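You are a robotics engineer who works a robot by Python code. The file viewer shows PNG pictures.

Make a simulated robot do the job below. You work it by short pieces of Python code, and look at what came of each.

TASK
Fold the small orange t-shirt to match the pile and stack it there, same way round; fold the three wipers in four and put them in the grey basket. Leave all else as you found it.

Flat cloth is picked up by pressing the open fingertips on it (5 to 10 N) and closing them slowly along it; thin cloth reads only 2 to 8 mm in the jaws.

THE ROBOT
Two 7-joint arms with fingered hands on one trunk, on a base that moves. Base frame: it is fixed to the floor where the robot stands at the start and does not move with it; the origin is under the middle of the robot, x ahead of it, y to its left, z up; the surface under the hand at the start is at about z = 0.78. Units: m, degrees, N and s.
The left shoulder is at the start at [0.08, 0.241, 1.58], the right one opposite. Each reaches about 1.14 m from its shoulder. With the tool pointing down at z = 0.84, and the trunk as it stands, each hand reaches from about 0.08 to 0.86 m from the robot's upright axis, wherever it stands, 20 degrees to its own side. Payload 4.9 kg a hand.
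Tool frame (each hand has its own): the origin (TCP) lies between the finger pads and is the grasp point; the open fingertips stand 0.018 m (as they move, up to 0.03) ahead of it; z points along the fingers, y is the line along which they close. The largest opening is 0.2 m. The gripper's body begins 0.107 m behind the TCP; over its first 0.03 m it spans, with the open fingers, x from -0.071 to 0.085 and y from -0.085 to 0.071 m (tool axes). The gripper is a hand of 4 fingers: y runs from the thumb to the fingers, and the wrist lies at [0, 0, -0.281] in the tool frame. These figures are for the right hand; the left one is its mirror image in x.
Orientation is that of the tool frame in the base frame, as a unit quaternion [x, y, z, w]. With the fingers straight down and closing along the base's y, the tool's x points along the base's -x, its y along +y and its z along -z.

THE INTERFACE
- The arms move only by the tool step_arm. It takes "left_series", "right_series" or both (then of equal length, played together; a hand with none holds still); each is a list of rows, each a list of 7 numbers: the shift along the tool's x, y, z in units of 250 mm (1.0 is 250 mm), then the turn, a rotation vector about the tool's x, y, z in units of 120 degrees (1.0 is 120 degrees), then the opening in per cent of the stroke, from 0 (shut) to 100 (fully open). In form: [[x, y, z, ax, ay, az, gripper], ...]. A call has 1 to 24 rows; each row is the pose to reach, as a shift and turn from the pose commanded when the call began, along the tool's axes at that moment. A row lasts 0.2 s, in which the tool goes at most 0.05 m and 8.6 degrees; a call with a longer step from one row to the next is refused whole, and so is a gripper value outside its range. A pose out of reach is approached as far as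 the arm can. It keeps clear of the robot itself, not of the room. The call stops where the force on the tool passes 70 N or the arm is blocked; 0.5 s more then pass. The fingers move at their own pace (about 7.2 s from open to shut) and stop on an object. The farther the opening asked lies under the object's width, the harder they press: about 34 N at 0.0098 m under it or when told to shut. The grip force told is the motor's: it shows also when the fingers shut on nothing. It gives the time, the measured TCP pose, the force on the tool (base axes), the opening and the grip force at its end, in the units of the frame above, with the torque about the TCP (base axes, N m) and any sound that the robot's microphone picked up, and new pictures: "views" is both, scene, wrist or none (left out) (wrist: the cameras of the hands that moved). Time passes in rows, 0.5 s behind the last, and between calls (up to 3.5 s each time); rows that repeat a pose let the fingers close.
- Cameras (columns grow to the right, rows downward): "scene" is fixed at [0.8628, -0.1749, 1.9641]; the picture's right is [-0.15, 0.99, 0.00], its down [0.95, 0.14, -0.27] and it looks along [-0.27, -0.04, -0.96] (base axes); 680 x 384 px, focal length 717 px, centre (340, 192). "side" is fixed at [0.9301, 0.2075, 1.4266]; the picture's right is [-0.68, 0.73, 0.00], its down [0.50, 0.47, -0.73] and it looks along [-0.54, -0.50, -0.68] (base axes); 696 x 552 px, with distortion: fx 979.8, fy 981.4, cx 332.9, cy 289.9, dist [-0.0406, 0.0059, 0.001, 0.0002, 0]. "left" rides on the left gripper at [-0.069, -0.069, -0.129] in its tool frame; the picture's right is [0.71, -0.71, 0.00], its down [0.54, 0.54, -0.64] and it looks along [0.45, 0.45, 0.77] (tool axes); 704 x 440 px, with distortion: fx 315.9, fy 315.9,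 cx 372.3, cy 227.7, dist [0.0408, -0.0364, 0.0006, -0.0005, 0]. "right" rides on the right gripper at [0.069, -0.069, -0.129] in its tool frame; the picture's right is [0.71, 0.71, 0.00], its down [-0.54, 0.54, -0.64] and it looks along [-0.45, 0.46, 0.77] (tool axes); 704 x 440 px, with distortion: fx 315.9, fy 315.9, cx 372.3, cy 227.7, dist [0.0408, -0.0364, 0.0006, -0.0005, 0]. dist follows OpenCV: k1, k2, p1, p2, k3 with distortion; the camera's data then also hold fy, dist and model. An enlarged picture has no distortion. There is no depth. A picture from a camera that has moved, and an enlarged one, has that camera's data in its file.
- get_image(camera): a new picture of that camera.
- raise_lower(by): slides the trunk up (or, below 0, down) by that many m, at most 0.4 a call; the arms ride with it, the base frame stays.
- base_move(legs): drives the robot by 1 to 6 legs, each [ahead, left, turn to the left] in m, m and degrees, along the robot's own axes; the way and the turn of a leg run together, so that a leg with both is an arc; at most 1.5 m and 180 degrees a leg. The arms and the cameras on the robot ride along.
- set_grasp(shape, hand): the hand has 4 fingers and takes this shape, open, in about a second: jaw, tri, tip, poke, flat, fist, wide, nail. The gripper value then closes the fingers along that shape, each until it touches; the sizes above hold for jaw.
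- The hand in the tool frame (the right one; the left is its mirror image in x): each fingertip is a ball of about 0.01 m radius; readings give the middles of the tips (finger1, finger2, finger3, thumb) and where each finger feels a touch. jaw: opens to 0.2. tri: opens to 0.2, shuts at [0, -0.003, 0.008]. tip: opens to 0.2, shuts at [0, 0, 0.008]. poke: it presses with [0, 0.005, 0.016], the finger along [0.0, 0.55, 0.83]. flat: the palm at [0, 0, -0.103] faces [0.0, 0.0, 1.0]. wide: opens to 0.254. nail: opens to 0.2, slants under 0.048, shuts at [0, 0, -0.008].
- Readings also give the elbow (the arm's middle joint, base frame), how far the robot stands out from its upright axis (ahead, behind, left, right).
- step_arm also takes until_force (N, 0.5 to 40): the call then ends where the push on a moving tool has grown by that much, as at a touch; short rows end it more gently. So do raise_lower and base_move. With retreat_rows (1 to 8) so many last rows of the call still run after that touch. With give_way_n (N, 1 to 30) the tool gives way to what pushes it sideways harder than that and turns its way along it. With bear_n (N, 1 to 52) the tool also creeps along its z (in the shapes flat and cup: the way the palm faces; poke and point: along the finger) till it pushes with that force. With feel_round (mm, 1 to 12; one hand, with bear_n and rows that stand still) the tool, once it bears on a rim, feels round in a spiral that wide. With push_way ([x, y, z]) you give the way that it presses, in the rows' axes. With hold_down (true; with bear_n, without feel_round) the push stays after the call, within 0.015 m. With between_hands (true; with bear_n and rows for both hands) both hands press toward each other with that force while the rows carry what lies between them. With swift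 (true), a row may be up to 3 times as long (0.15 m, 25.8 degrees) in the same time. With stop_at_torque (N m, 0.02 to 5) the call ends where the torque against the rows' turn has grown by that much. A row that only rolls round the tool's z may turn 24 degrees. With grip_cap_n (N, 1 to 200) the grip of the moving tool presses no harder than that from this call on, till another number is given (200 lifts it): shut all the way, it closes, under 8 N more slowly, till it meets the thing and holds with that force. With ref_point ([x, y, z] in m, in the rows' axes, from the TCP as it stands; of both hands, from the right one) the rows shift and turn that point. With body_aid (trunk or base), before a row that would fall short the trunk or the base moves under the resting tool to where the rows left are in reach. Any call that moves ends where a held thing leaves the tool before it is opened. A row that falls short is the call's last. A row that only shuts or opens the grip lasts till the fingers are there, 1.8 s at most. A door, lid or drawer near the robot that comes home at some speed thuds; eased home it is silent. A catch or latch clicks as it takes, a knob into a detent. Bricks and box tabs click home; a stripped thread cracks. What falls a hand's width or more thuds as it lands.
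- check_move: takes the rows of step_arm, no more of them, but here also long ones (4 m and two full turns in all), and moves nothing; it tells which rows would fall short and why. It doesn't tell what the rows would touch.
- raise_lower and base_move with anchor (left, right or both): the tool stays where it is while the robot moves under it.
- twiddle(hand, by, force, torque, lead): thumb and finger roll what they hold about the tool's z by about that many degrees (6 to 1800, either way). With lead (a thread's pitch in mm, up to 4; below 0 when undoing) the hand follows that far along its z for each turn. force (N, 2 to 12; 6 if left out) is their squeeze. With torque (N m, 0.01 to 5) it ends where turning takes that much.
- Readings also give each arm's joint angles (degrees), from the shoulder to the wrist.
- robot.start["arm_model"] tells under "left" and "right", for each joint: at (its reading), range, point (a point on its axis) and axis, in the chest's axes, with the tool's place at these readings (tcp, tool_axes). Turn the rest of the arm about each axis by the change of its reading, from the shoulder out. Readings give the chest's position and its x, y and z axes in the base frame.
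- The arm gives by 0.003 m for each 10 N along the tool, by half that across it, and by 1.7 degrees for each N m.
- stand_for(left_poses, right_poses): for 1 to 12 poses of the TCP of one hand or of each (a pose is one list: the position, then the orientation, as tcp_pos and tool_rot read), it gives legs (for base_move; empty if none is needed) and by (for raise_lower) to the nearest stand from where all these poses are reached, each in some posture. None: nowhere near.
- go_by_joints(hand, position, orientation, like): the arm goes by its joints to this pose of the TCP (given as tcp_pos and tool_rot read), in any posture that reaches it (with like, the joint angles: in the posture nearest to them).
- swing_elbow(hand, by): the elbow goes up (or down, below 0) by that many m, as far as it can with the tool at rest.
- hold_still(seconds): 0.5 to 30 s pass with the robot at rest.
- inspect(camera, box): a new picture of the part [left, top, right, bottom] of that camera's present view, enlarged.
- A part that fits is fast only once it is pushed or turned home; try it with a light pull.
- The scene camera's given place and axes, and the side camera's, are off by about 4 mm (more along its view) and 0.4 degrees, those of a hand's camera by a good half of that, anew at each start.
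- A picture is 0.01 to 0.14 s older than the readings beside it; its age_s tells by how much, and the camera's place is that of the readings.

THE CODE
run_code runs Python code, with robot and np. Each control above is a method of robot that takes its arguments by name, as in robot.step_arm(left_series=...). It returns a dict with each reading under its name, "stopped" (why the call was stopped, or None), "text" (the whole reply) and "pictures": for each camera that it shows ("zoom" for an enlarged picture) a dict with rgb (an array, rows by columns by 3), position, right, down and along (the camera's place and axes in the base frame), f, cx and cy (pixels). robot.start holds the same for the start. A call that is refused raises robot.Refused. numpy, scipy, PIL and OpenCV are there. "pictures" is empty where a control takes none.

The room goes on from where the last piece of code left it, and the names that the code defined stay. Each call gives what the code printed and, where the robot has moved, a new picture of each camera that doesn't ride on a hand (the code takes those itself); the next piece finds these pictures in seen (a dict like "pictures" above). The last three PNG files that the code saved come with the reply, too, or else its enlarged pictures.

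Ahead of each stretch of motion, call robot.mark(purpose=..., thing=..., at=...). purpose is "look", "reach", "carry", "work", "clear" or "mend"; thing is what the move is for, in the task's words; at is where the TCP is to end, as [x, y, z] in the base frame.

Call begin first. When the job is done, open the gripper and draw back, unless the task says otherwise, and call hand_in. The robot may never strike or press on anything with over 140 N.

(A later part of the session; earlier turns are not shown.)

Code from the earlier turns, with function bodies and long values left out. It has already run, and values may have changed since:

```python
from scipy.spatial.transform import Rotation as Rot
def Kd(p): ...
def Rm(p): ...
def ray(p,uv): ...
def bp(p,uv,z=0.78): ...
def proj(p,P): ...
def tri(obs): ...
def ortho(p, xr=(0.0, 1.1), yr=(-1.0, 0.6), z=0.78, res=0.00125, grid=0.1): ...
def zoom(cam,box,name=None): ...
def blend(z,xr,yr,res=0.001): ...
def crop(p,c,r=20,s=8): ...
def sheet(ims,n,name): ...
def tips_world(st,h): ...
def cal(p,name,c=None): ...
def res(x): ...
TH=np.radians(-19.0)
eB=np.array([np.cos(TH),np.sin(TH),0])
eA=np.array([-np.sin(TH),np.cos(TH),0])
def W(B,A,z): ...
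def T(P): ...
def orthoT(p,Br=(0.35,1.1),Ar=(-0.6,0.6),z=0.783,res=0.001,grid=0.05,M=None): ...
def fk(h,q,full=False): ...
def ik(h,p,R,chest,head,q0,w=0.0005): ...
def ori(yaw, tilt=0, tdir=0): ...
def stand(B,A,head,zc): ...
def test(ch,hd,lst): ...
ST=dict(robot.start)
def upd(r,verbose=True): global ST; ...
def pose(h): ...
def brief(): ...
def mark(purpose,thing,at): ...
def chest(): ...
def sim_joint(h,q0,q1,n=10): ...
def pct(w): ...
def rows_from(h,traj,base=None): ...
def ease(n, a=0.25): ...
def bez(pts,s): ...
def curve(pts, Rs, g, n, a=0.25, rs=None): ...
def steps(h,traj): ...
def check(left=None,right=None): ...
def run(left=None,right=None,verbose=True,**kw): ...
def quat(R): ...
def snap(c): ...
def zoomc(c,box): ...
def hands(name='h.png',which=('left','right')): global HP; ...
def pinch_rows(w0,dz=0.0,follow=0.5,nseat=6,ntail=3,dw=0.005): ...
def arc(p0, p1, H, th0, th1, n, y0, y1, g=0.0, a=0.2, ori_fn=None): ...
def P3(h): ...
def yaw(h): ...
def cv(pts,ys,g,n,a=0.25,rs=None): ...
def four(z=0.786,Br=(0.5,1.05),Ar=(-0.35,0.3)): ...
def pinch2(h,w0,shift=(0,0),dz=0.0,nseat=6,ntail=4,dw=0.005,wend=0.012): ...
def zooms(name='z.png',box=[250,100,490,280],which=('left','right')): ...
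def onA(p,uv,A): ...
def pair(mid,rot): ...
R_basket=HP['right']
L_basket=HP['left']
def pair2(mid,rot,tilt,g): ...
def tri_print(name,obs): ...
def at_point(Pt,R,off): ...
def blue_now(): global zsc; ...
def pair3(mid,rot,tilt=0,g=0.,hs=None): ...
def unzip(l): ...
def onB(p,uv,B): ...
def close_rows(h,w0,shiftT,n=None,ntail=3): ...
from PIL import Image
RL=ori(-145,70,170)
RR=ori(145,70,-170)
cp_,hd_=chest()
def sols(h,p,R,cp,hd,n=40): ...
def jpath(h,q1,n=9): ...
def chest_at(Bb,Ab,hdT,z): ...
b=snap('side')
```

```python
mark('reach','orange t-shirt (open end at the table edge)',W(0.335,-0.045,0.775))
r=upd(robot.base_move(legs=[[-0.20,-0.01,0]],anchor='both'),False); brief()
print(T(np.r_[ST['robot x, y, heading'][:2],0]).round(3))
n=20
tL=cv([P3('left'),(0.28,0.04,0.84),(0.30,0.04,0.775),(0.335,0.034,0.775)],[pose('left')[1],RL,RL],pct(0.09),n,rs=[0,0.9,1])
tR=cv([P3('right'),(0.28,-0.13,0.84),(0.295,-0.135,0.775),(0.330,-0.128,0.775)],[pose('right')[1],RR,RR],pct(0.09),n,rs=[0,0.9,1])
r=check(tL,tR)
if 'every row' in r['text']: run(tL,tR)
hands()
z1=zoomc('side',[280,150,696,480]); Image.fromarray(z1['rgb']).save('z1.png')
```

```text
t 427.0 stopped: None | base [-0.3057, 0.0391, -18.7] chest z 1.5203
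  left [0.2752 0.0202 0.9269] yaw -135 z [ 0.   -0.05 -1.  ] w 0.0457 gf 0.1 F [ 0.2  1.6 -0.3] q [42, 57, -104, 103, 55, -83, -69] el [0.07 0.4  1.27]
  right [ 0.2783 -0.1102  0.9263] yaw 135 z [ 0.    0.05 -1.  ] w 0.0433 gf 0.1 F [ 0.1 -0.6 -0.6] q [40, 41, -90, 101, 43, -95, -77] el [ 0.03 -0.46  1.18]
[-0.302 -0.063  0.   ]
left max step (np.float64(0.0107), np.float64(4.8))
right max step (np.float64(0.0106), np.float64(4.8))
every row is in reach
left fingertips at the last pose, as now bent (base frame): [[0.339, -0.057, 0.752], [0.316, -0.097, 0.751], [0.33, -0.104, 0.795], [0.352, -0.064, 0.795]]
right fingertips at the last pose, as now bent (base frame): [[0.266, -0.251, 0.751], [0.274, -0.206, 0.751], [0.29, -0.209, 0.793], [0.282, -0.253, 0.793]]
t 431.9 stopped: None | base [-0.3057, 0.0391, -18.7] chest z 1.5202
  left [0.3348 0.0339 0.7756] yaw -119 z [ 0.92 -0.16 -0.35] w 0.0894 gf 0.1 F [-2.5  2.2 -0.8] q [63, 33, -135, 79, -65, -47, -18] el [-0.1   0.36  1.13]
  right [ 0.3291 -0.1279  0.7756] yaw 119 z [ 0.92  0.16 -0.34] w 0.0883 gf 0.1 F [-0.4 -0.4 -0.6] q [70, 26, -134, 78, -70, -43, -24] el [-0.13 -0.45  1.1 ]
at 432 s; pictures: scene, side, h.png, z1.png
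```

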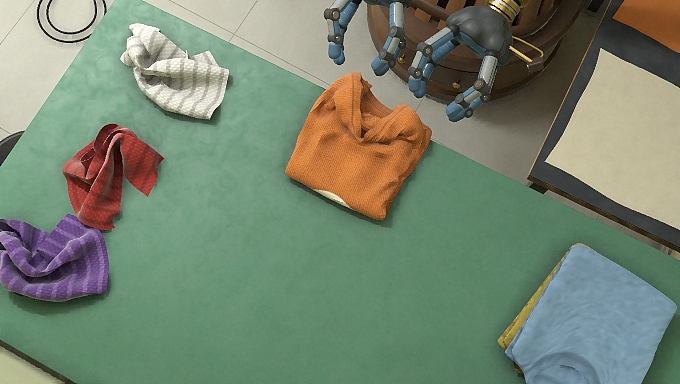

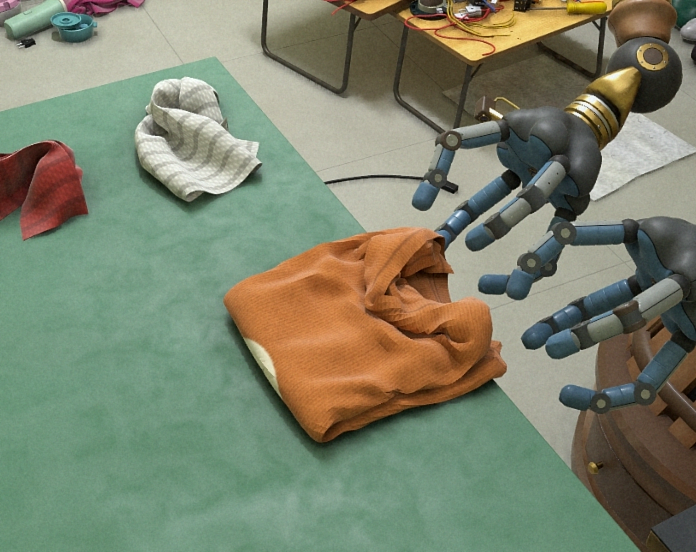

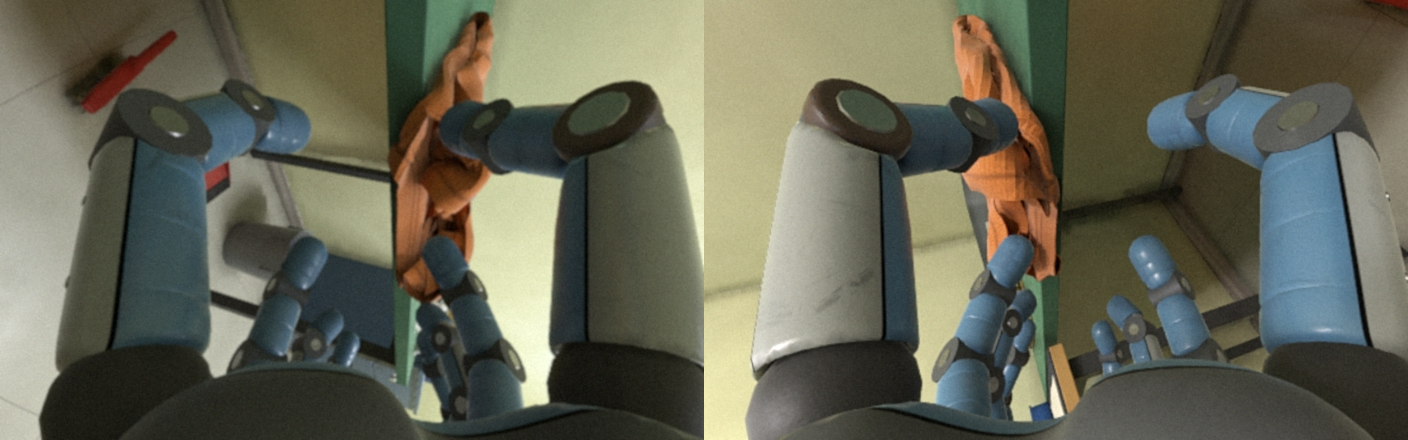

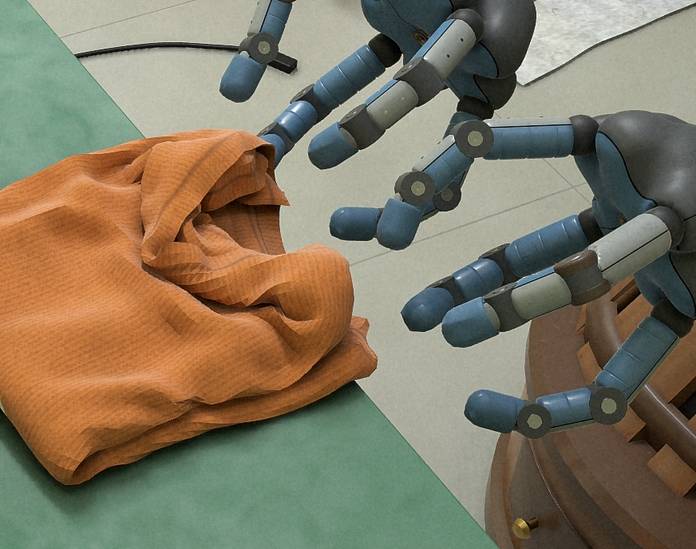

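```python
for uv in[(492,180),(393,165),(405,140)]: print('L',uv,onA(HP['left'],uv,0.0).round(3))
for uv in[(963-704,175),(1058-704,185),(1058-704,272)]: print('R',uv,onA(HP['right'],uv,-0.11).round(3))
mark('reach','orange t-shirt (open end at the table edge)',W(0.403,-0.047,0.796))
n=9
tL=cv([P3('left'),(0.365,0.026,0.797),(0.404,0.018,0.797)],[RL,RL],pct(0.09),n)
tR=cv([P3('right'),(0.36,-0.12,0.797),(0.400,-0.113,0.797)],[RR,RR],pct(0.09),n)
r=check(tL,tR)
```

```text
L (492, 180) [0.414 0.    0.831]
L (393, 165) [0.412 0.    0.761]
L (405, 140) [0.445 0.    0.761]
R (259, 175) [ 0.391 -0.11   0.83 ]
R (354, 185) [ 0.366 -0.11   0.776]
R (354, 272) [ 0.306 -0.11   0.795]
left max step (np.float64(0.0102), np.float64(0.4))
right max step (np.float64(0.0104), np.float64(0.2))
every row is in reach
left fingertips at the last pose, as now bent (base frame): [[0.402, -0.078, 0.759], [0.365, -0.145, 0.759], [0.387, -0.157, 0.831], [0.424, -0.09, 0.831]]
right fingertips at the last pose, as now bent (base frame): [[0.33, -0.275, 0.757], [0.343, -0.198, 0.757], [0.369, -0.203, 0.829], [0.356, -0.279, 0.83]]
at 432 s; pictures: scene, side
```

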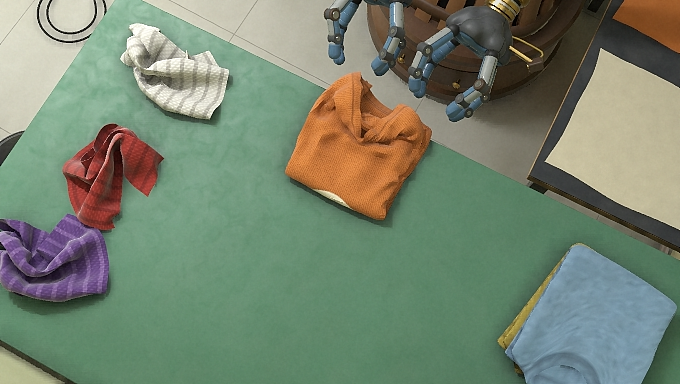

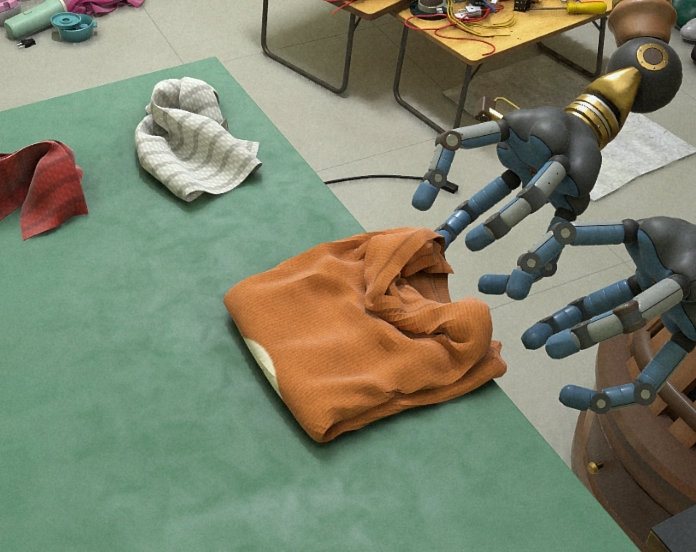

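```python
n=9
tL=cv([P3('left'),(0.36,0.028,0.799),(0.405,0.023,0.799)],[RL,RL],pct(0.108),n)
tR=cv([P3('right'),(0.355,-0.124,0.799),(0.402,-0.119,0.799)],[RR,RR],pct(0.108),n)
r=check(tL,tR)
if 'every row' in r['text']: run(tL,tR)
print([T(x).round(3) for x in tips_world(ST,'left')]); print([T(x).round(3) for x in tips_world(ST,'right')])
hands()
z1=zoomc('side',[280,150,696,480]); Image.fromarray(z1['rgb']).save('z1.png')
z2=zoomc('scene',[270,30,490,200]); Image.fromarray(z2['rgb']).save('z2.png')
```

```text
left max step (np.float64(0.0104), np.float64(0.4))
right max step (np.float64(0.0107), np.float64(0.2))
every row is in reach
left fingertips at the last pose, as now bent (base frame): [[0.404, -0.074, 0.761], [0.367, -0.14, 0.761], [0.39, -0.153, 0.833], [0.427, -0.086, 0.833]]
right fingertips at the last pose, as now bent (base frame): [[0.33, -0.281, 0.759], [0.343, -0.204, 0.759], [0.369, -0.209, 0.832], [0.356, -0.285, 0.832]]
t 434.0 stopped: None | base [-0.3057, 0.0391, -18.7] chest z 1.5204
  left [0.4048 0.0234 0.8   ] yaw -119 z [ 0.92 -0.17 -0.34] w 0.1072 gf 0.0 F [-1.2  2.8  0.6] q [55, 32, -123, 76, -62, -42, -22] el [-0.07  0.34  1.13]
  right [ 0.4017 -0.1189  0.7983] yaw 119 z [ 0.92  0.16 -0.35] w 0.1064 gf 0.0 F [ 0.3  1.  -1.9] q [61, 23, -116, 75, -67, -35, -31] el [-0.11 -0.42  1.1 ]
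[array([0.405, 0.068, 0.755]), array([ 0.389, -0.019,  0.755]), array([ 0.42 , -0.025,  0.84 ]), array([0.435, 0.063, 0.84 ])]
[array([ 0.402, -0.163,  0.754]), array([ 0.386, -0.077,  0.754]), array([ 0.416, -0.071,  0.837]), array([ 0.432, -0.158,  0.837])]
at 434 s; pictures: scene, side, h.png, z1.png, z2.png
```

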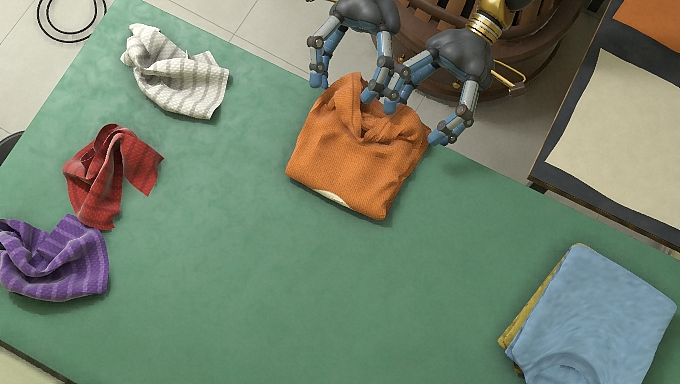

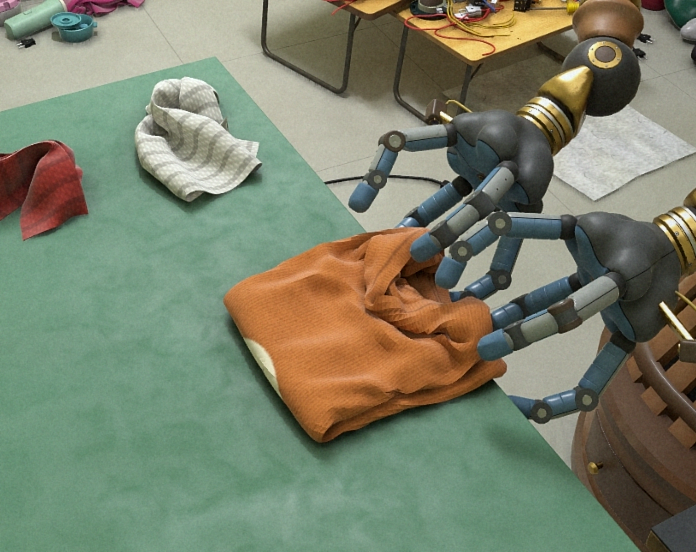

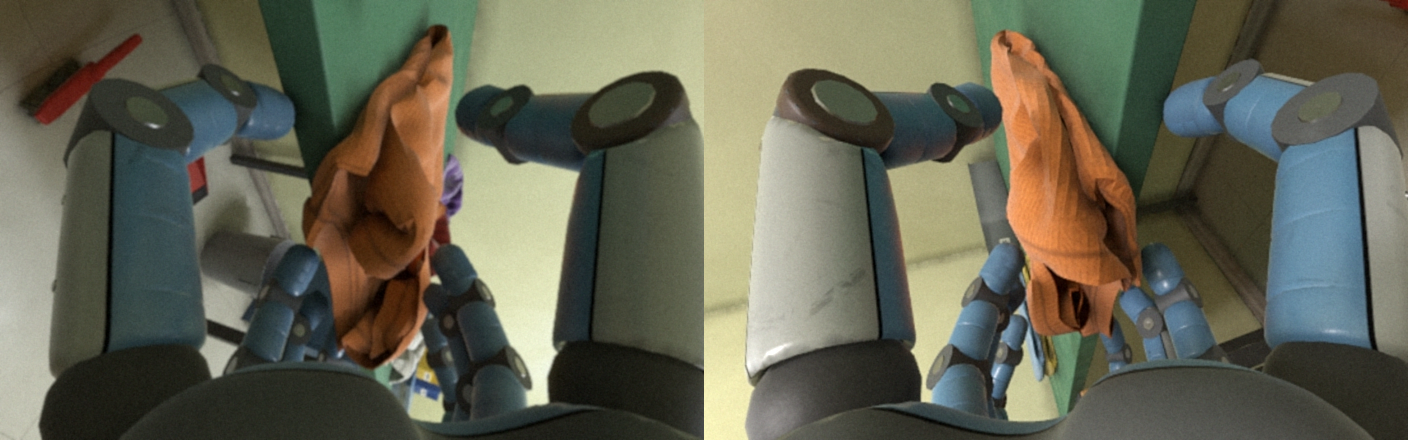

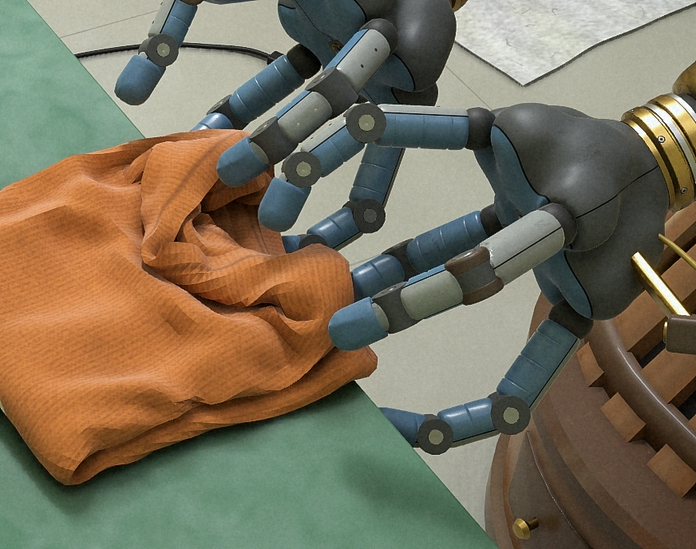

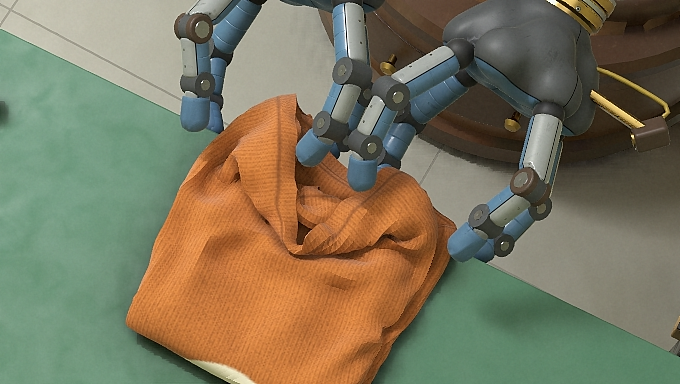

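```python
tL=close_rows('left',0.107,(-0.006,-0.010,-0.003),n=20,ntail=3); tR=close_rows('right',0.107,(-0.005,0.007,-0.002),n=20,ntail=3)
r=run(tL,tR)
hands()
z1=zoomc('side',[280,150,696,480]); Image.fromarray(z1['rgb']).save('z1.png')
z2=zoomc('scene',[270,30,490,200]); Image.fromarray(z2['rgb']).save('z2.png')
```

```text
t 443.2 stopped: None | base [-0.3056, 0.0391, -18.7] chest z 1.5204
  left [0.3991 0.0139 0.7966] yaw -119 z [ 0.93 -0.16 -0.34] w 0.0307 gf 11.1 F [-0.5  4.   0.6] q [54, 32, -123, 75, -62, -43, -22] el [-0.07  0.33  1.13]
  right [ 0.3975 -0.1121  0.7966] yaw 119 z [ 0.93  0.16 -0.34] w 0.0279 gf 11.4 F [-0.5 -1.4 -1.1] q [60, 22, -116, 74, -68, -36, -30] el [-0.11 -0.42  1.1 ]
at 444 s; pictures: scene, side, h.png, z1.png, z2.png
```

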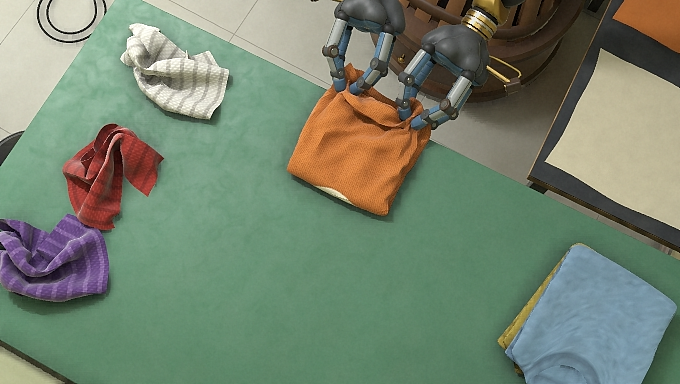

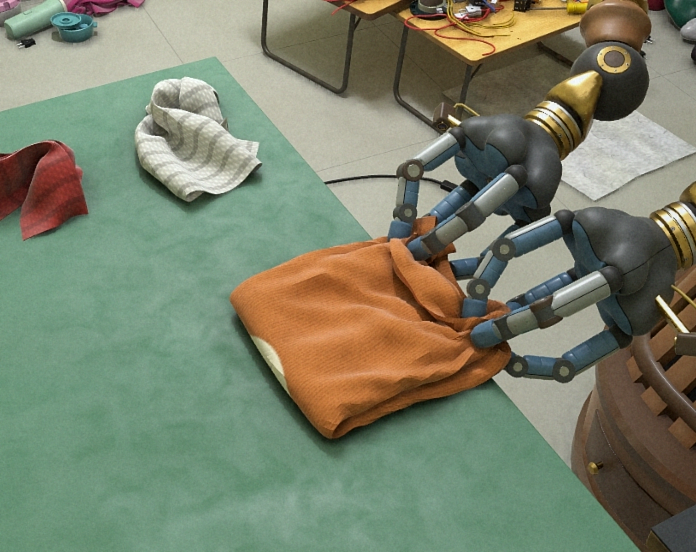

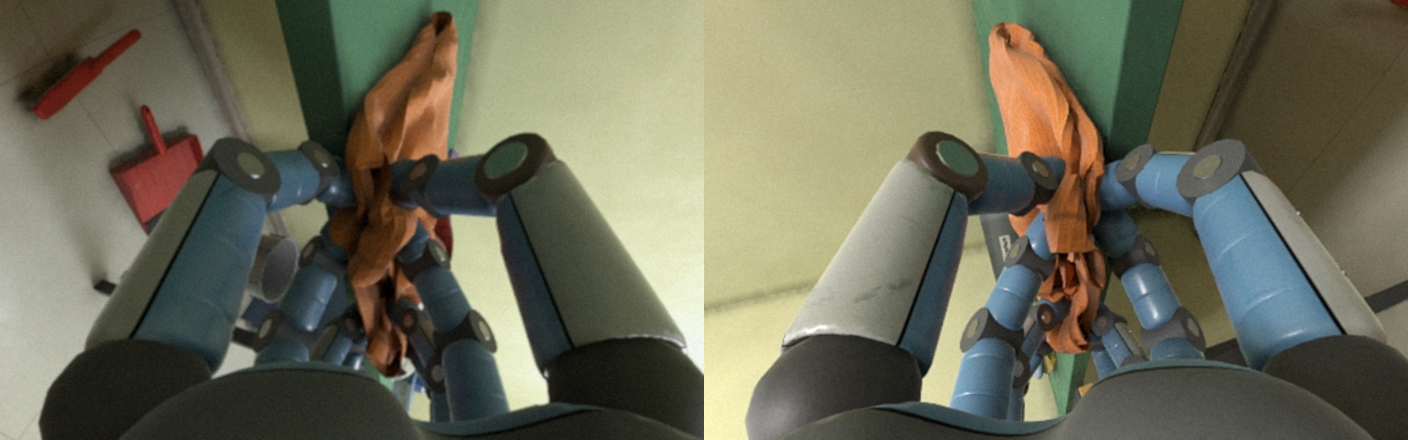

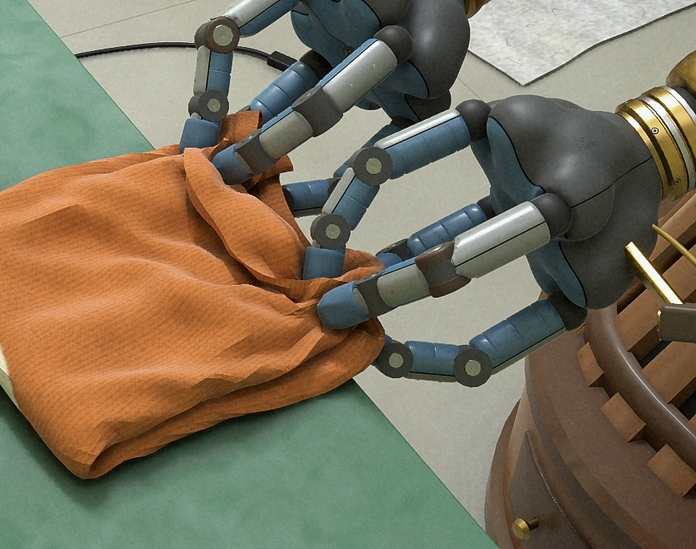

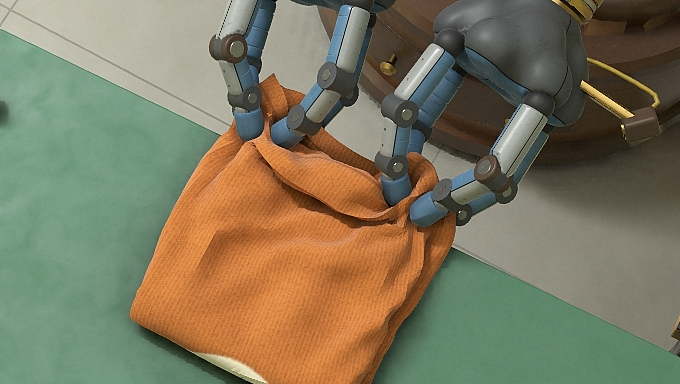

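```python
zp=zoomc('scene',[470,220,680,384])
o1=orthoT(zp,(0.42,0.82),(0.24,0.62),0.808,0.0006,0.02)
sheet([o1,Image.fromarray(zp['rgb'])],2,'o2.png')
sheet([orthoT(R_basket,(0.62,1.08),(0.2,0.7),0.875,0.0008,0.05),orthoT(L_basket,(0.62,1.08),(0.2,0.7),0.875,0.0008,0.05),Image.fromarray(R_basket['rgb']),Image.fromarray(L_basket['rgb'])],2,'o3.png')
print(T(R_basket['position']),T(L_basket['position']))
```

```text
[0.68423151 0.24341717 1.20996841] [0.62660165 0.50024612 1.20772254]
at 444 s; pictures: o2.png, o3.png
```

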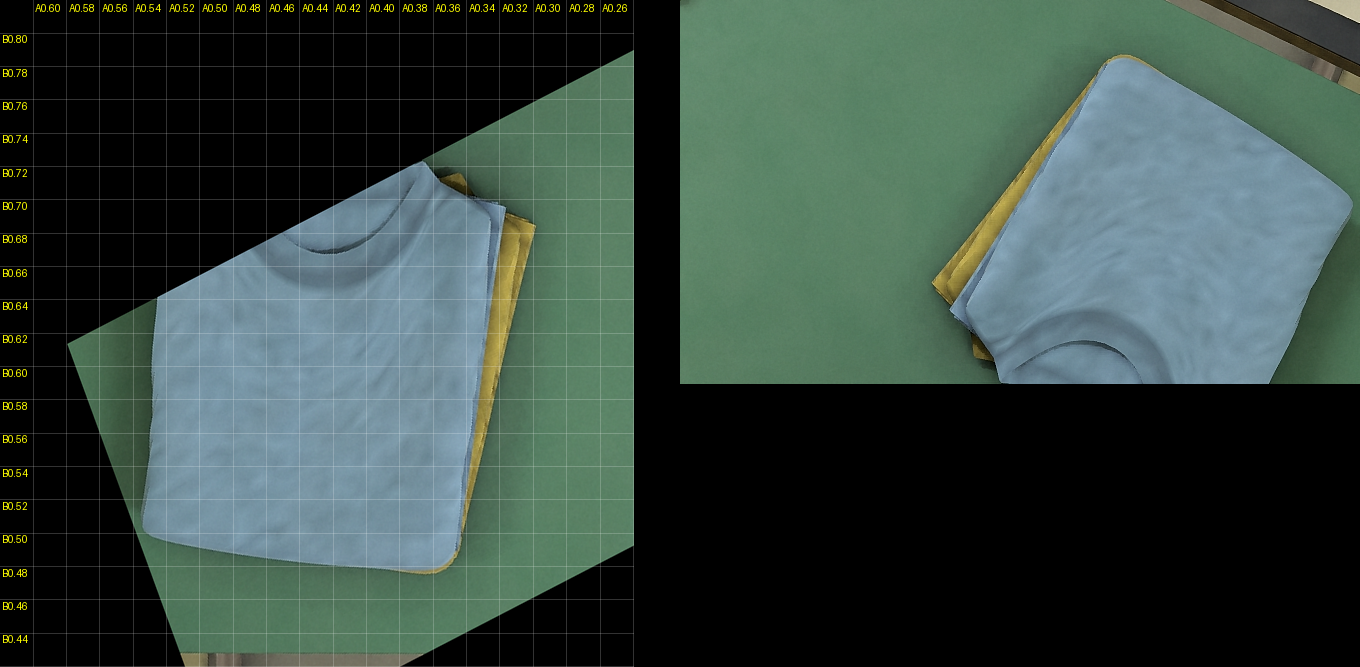

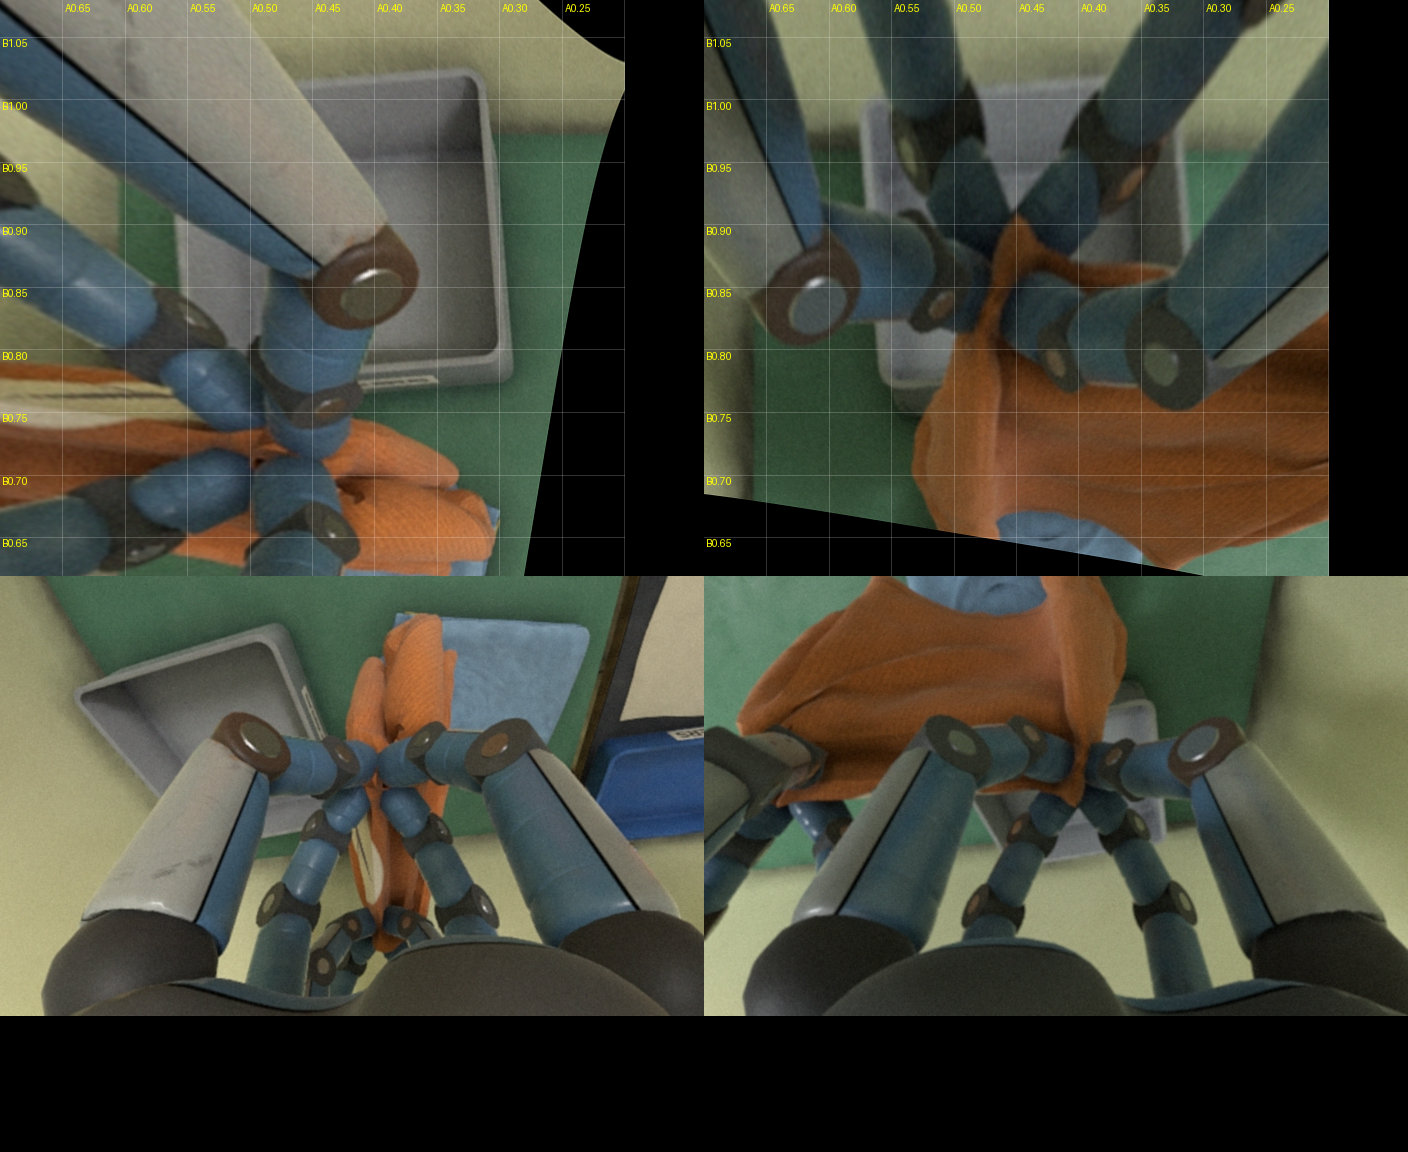

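```python
def Rz(d): return Rot.from_euler('z',d,degrees=True).as_matrix()
def pairp(mid,rot,tilt,hs=0.064,splay=5,g=0.):
    # both hands holding an edge; rot = heading of the packet's far way; tilt>0: wrists toward the robot
    out=[]
    for sg in(1,-1):
        Rs=Rot.from_rotvec(eB*np.radians(-sg*splay)).as_matrix()@ori(-135*sg)
        Rt=Rot.from_rotvec(eA*np.radians(-tilt)).as_matrix()
        out.append((W(*mid)+Rz(rot)@eA*hs*sg,Rz(rot)@Rt@Rs,g))
    return out
def pairpath(pts,rots,tilts,n,hs=(0.064,0.064),splay=(5,5),g=0.,a=0.25):
    u=np.linspace(0,1,200); pts=[np.array(p,float) for p in pts]; C=np.array([bez(pts,x) for x in u]); L=np.r_[0,np.cumsum(np.linalg.norm(np.diff(C,axis=0),axis=1))]+u*1e-9
    f=lambda v,s: float(np.interp(s,np.linspace(0,1,len(v)),v)); tl=[];tr=[]
    for s in ease(n,a):
        s=min(s,1.0); l,r_=pairp(bez(pts,np.interp(s*L[-1],L,u)),f(rots,s),f(tilts,s),f(hs,s),f(splay,s),g(s) if callable(g) else g); tl.append(l); tr.append(r_)
    return tl,tr
l,r_=pairp((0.398,-0.049,0.797),0,70,0.063,9.4)
for h,x in(('left',l),('right',r_)): print(T(x[0]).round(3),T(x[1][:,2]).round(2),np.degrees(Rot.from_matrix(pose(h)[1].T@x[1]).magnitude()).round(1))
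c_,h_=chest_at(0.105,-0.05,23,1.42)
qs={'left':np.array([50,50,-100,110,45,-100,-80.]),'right':np.array([30,50,-80,90,45,-100,-60.])}
for mid,tl_ in[((0.495,0.44,1.05),10),((0.495,0.44,1.01),5),((0.59,0.43,0.97),-10),((0.66,0.42,0.89),-20),((0.676,0.418,0.84),-22),((0.70,0.415,0.90),-15)]:
    for h,x in zip(('left','right'),pairp(mid,-6.5,tl_)):
        q,ep,er,el=ik(h,x[0],x[1],c_,h_,qs[h]); qs[h]=q; print(h[0],mid,q.round(),round(ep,3),round(er,1),T(el).round(2))
```

```text
[0.398 0.014 0.797] [ 0.93 -0.16 -0.34] 3.3
[ 0.398 -0.112  0.797] [ 0.93  0.16 -0.34] 3.4
l (0.495, 0.44, 1.05) [  76.   60.  -83.  119.   70.  -99. -127.] 0.0 0.0 [0.07 0.59 1.2 ]
r (0.495, 0.44, 1.05) [  -8.   58.  -70.   98.   47. -112.  -16.] 0.0 0.0 [ 0.58 -0.01  1.2 ]
l (0.495, 0.44, 1.01) [  74.   60.  -87.  115.   68. -100. -127.] 0.0 0.0 [0.08 0.59 1.2 ]
r (0.495, 0.44, 1.01) [  -6.   54.  -70.   96.   47. -107.  -19.] 0.0 0.0 [ 0.58 -0.03  1.17]
l (0.59, 0.43, 0.97) [  50.   64.  -85.   90.   71. -104. -126.] 0.0 0.0 [0.24 0.58 1.23]
r (0.59, 0.43, 0.97) [  -2.   49.  -58.   82.   53. -102.  -38.] 0.0 0.0 [ 0.58 -0.06  1.15]
l (0.66, 0.42, 0.89) [  31.   65.  -86.   59.   71. -101. -134.] 0.0 0.0 [0.36 0.5  1.23]
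r (0.66, 0.42, 0.89) [ -2.  50. -54.  61.  59. -94. -56.] 0.0 0.0 [ 0.58 -0.06  1.15]
l (0.676, 0.418, 0.84) [  22.   64.  -86.   44.   71.  -97. -140.] 0.0 0.0 [0.4  0.46 1.23]
r (0.676, 0.418, 0.84) [ -5.  50. -53.  49.  60. -89. -63.] 0.0 0.0 [ 0.58 -0.04  1.16]
l (0.7, 0.415, 0.9) [  28.   66.  -83.   56.   71.  -97. -135.] 0.0 0.0 [0.37 0.5  1.24]
r (0.7, 0.415, 0.9) [ -1.  52. -55.  60.  56. -94. -57.] 0.0 0.0 [ 0.59 -0.06  1.16]
at 444 s; pictures: none, as the robot has not moved
```

```python
mark('carry','orange t-shirt (folded) to the pile',W(0.495,0.44,1.03))
tL,tR=pairpath([(0.398,-0.049,0.797),(0.42,-0.049,0.88),(0.50,-0.049,1.02),(0.44,-0.03,1.11),(0.39,0.0,1.15)],[0,0,0,-8],[70,45,28,20],24,hs=(0.063,0.064,0.066),splay=(9.4,7,5))
r=check(tL,tR)
if 'every row' in r['text']: run(tL,tR)
hands()
```

```text
left max step (np.float64(0.0196), np.float64(3.8))
right max step (np.float64(0.0203), np.float64(3.8))
every row is in reach
left fingertips at the last pose, as now bent (base frame): [[0.394, -0.053, 1.141], [0.386, -0.07, 1.145], [0.403, -0.082, 1.151], [0.415, -0.063, 1.149]]
right fingertips at the last pose, as now bent (base frame): [[0.327, -0.189, 1.144], [0.335, -0.174, 1.143], [0.354, -0.183, 1.151], [0.346, -0.204, 1.149]]
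t 450.0 stopped: None | base [-0.3057, 0.0391, -18.7] chest z 1.5207
  left [0.3986 0.0658 1.1499] yaw -142 z [ 0.33 -0.14 -0.94] w 0.0195 gf 11.3 F [-0.   0.9  0.6] q [47, 76, -94, 114, 61, -77, -76] el [0.1  0.47 1.41]
  right [ 0.3817 -0.0653  1.1505] yaw 126 z [ 0.35  0.04 -0.94] w 0.0215 gf 11.4 F [ 0.  -0.1 -1.6] q [27, 57, -77, 110, 41, -103, -60] el [ 0.13 -0.44  1.28]
at 450 s; pictures: scene, side, h.png
```

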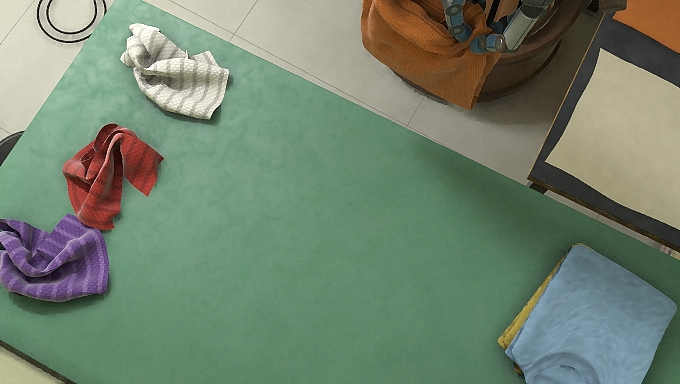

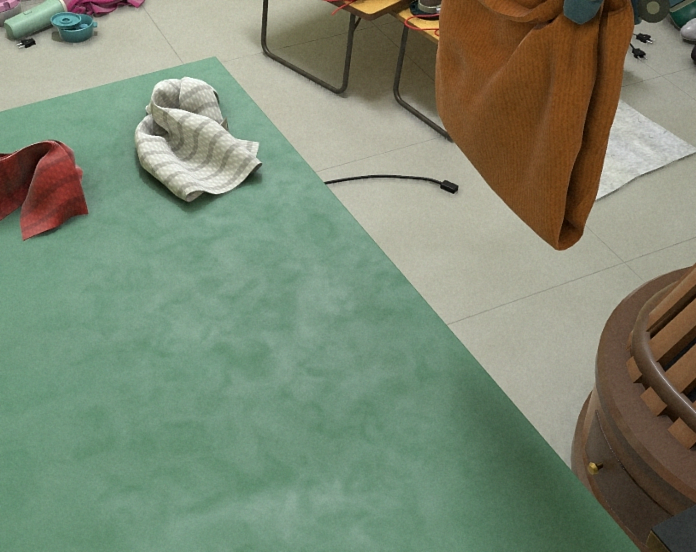

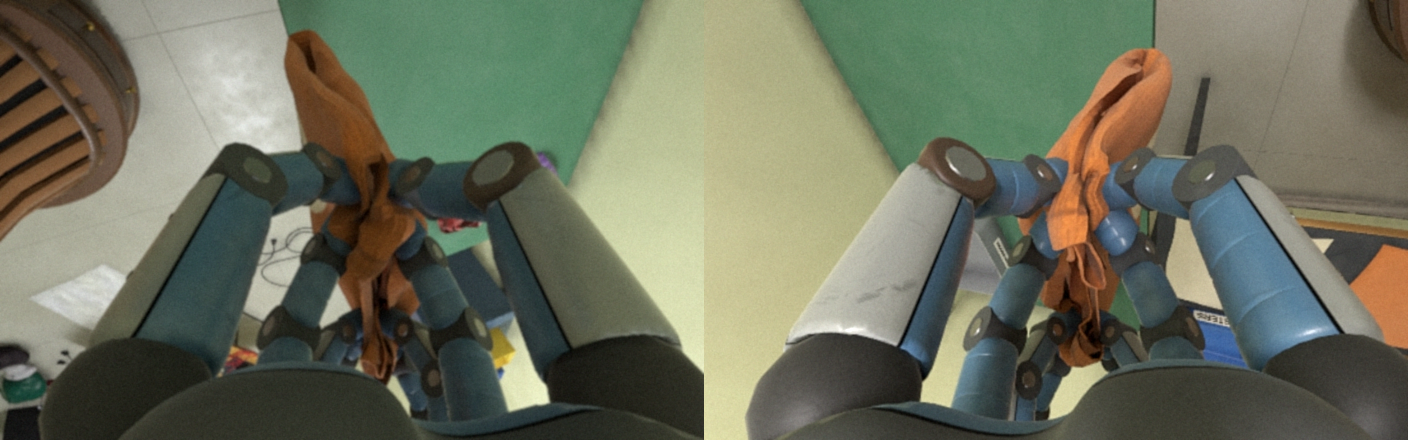

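```python
def baseT(): 
    x=ST['robot x, y, heading']; p=T(np.r_[x[:2],0]); return np.array([p[0],p[1],x[2]-np.degrees(TH)])
def leg_to(Bb,Ab,hd):
    b=baseT(); th=np.radians(hd-b[2]); d=np.array([Bb-b[0],Ab-b[1],0]); v=Rz(-b[2]-np.degrees(th)/2)@d
    k=1 if abs(th)<1e-4 else (th/2)/np.sin(th/2)
    return [float(v[0]*k),float(v[1]*k),float(hd-b[2])]
lg=leg_to(0.095,-0.06,23); print(baseT(),lg)
r=upd(robot.base_move(legs=[lg]),False); brief(); print(baseT())
hands()
```

```text
[-0.30177474 -0.06255641  0.3       ] [0.39167379741313485, -0.07812802051447948, 22.7]
t 454.1 stopped: None | base [0.0704, -0.0897, 4.1] chest z 1.5207
  left [0.6909 0.3296 1.1508] yaw -119 z [ 0.36 -0.   -0.93] w 0.0191 gf 11.5 F [ 0.9  0.3 -2.3] q [47, 76, -94, 114, 61, -77, -76] el [0.26 0.58 1.41]
  right [0.7256 0.2018 1.151 ] yaw 149 z [ 0.31  0.17 -0.94] w 0.0213 gf 10.8 F [-0.4  0.3 -0.8] q [27, 56, -77, 111, 41, -103, -60] el [ 0.64 -0.24  1.28]
[ 0.09576797 -0.06189302 23.1       ]
at 455 s; pictures: scene, side, h.png
```

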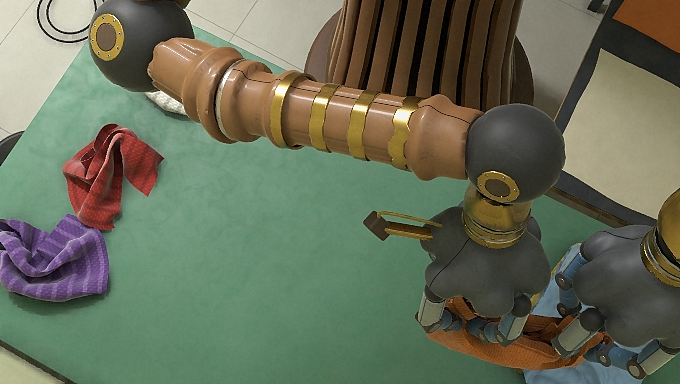

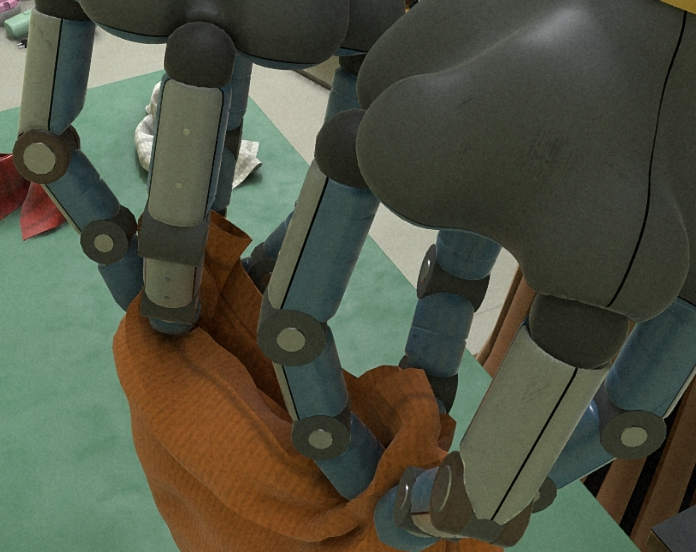

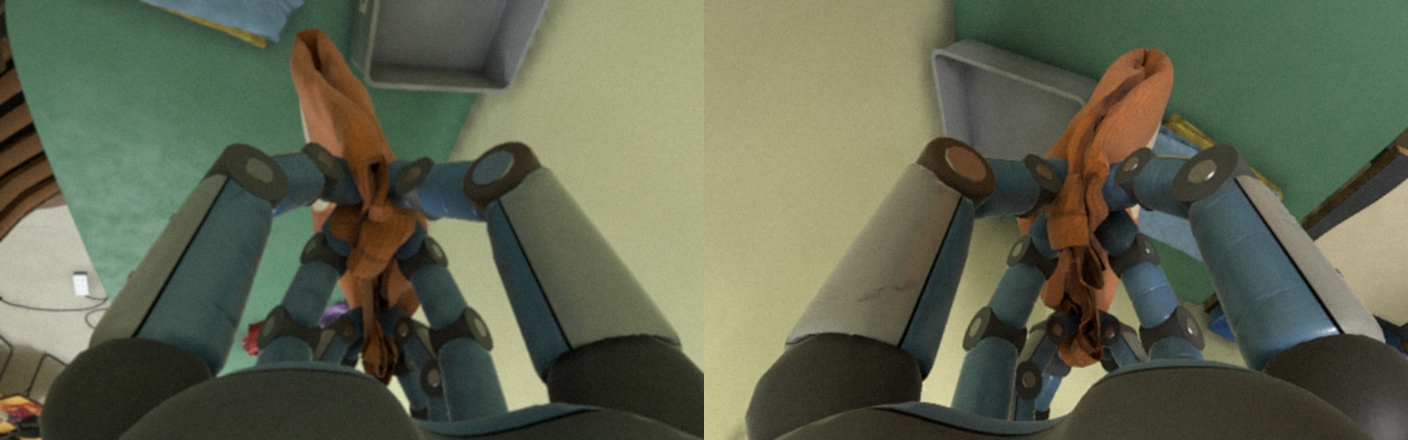

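```python
m0=(P3('left')+P3('right'))/2; d=P3('left')-P3('right'); rot0=np.degrees(np.arctan2(-d[0],d[1])); print(m0,rot0,np.linalg.norm(d)/2)
tL,tR=pairpath([m0,(0.58,0.33,1.15),(0.497,0.44,1.14)],[rot0,-6.5],[20,12],16,hs=(0.066,0.066))
r=check(tL,tR)
if 'every row' in r['text']:
    run(tL,tR)
    r=upd(robot.raise_lower(by=-0.10),False); brief()
hands()
```

```text
[0.70827816 0.2657196  1.1509    ] 15.188803916624806 0.06619646893906049
left max step (np.float64(0.0198), np.float64(1.8))
right max step (np.float64(0.0225), np.float64(1.8))
every row is in reach
left fingertips at the last pose, as now bent (base frame): [[0.638, 0.328, 1.13], [0.631, 0.311, 1.133], [0.647, 0.298, 1.137], [0.659, 0.318, 1.134]]
right fingertips at the last pose, as now bent (base frame): [[0.573, 0.192, 1.133], [0.579, 0.207, 1.133], [0.601, 0.198, 1.138], [0.593, 0.179, 1.135]]
t 458.8 stopped: None | base [0.0705, -0.0898, 4.1] chest z 1.5208
  left [0.5055 0.5056 1.1395] yaw -141 z [ 0.19 -0.11 -0.98] w 0.0192 gf 11.3 F [-0.1 -0.7 -0.4] q [76, 81, -98, 118, 80, -75, -122] el [0.05 0.63 1.44]
  right [0.491  0.3746 1.1398] yaw 129 z [ 0.21  0.06 -0.98] w 0.0171 gf 11.0 F [-0.7 -0.1 -0.6] q [-5, 70, -83, 97, 57, -102, -9] el [ 0.61 -0.02  1.37]
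t 460.8 stopped: None | base [0.0705, -0.0898, 4.1] chest z 1.4209
  left [0.5053 0.5052 1.0404] yaw -141 z [ 0.19 -0.11 -0.98] w 0.0192 gf 11.1 F [-0.4 -0.7 -1.4] q [76, 81, -98, 118, 80, -74, -122] el [0.05 0.63 1.35]
  right [0.4907 0.3738 1.0409] yaw 129 z [ 0.21  0.06 -0.98] w 0.0171 gf 10.8 F [ 0.1  0.3 -0.6] q [-5, 70, -83, 97, 58, -102, -9] el [ 0.61 -0.02  1.27]
at 461 s; pictures: scene, side, h.png
```

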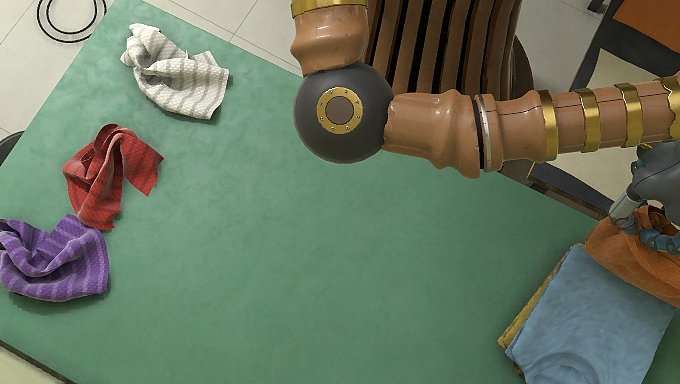

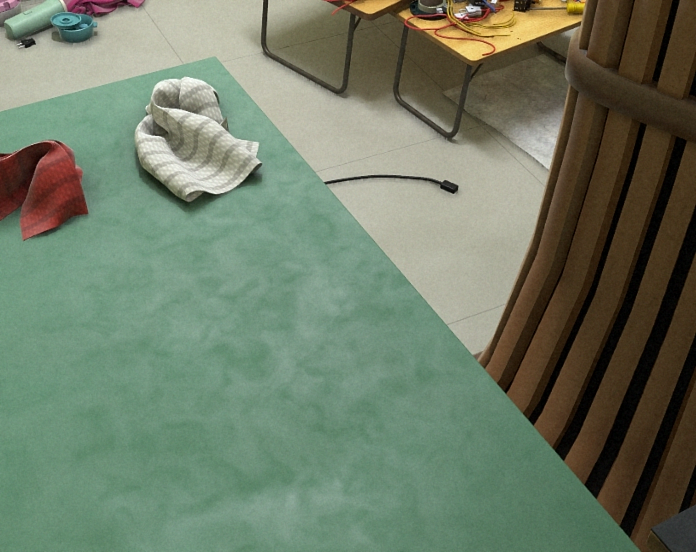

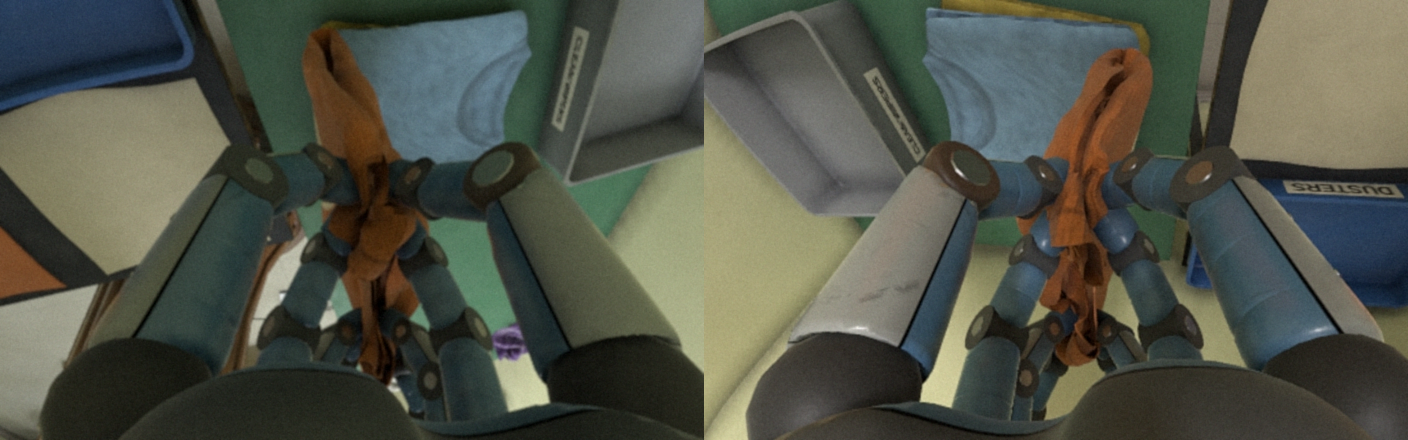

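```python
zr=zoomc('right',[320,0,520,125]); zl=zoomc('left',[240,0,440,125]); zs_=zoomc('scene',[560,190,680,320])
sheet([Image.fromarray(x['rgb']) for x in(zl,zr,zs_)],2,'z1.png')
sheet([orthoT(HP['left'],(0.42,0.85),(0.26,0.62),0.808,0.0007,0.02),orthoT(HP['right'],(0.42,0.85),(0.26,0.62),0.808,0.0007,0.02)],2,'o2.png')
for z in(0.82,0.84,0.86):
    print(z,'L',T(bp(HP['left'],(325,27),z)).round(3),'R',T(bp(HP['right'],(1128-704,49),z)).round(3),'scene',T(bp(snap('scene'),(585,243),z)).round(3))
```

```text
0.82 L [0.51  0.535 0.82 ] R [0.488 0.362 0.82 ] scene [0.477 0.361 0.82 ]
0.84 L [0.509 0.54  0.84 ] R [0.486 0.357 0.84 ] scene [0.484 0.357 0.84 ]
0.86 L [0.508 0.544 0.86 ] R [0.485 0.351 0.86 ] scene [0.491 0.352 0.86 ]
at 462 s; pictures: z1.png, o2.png
```

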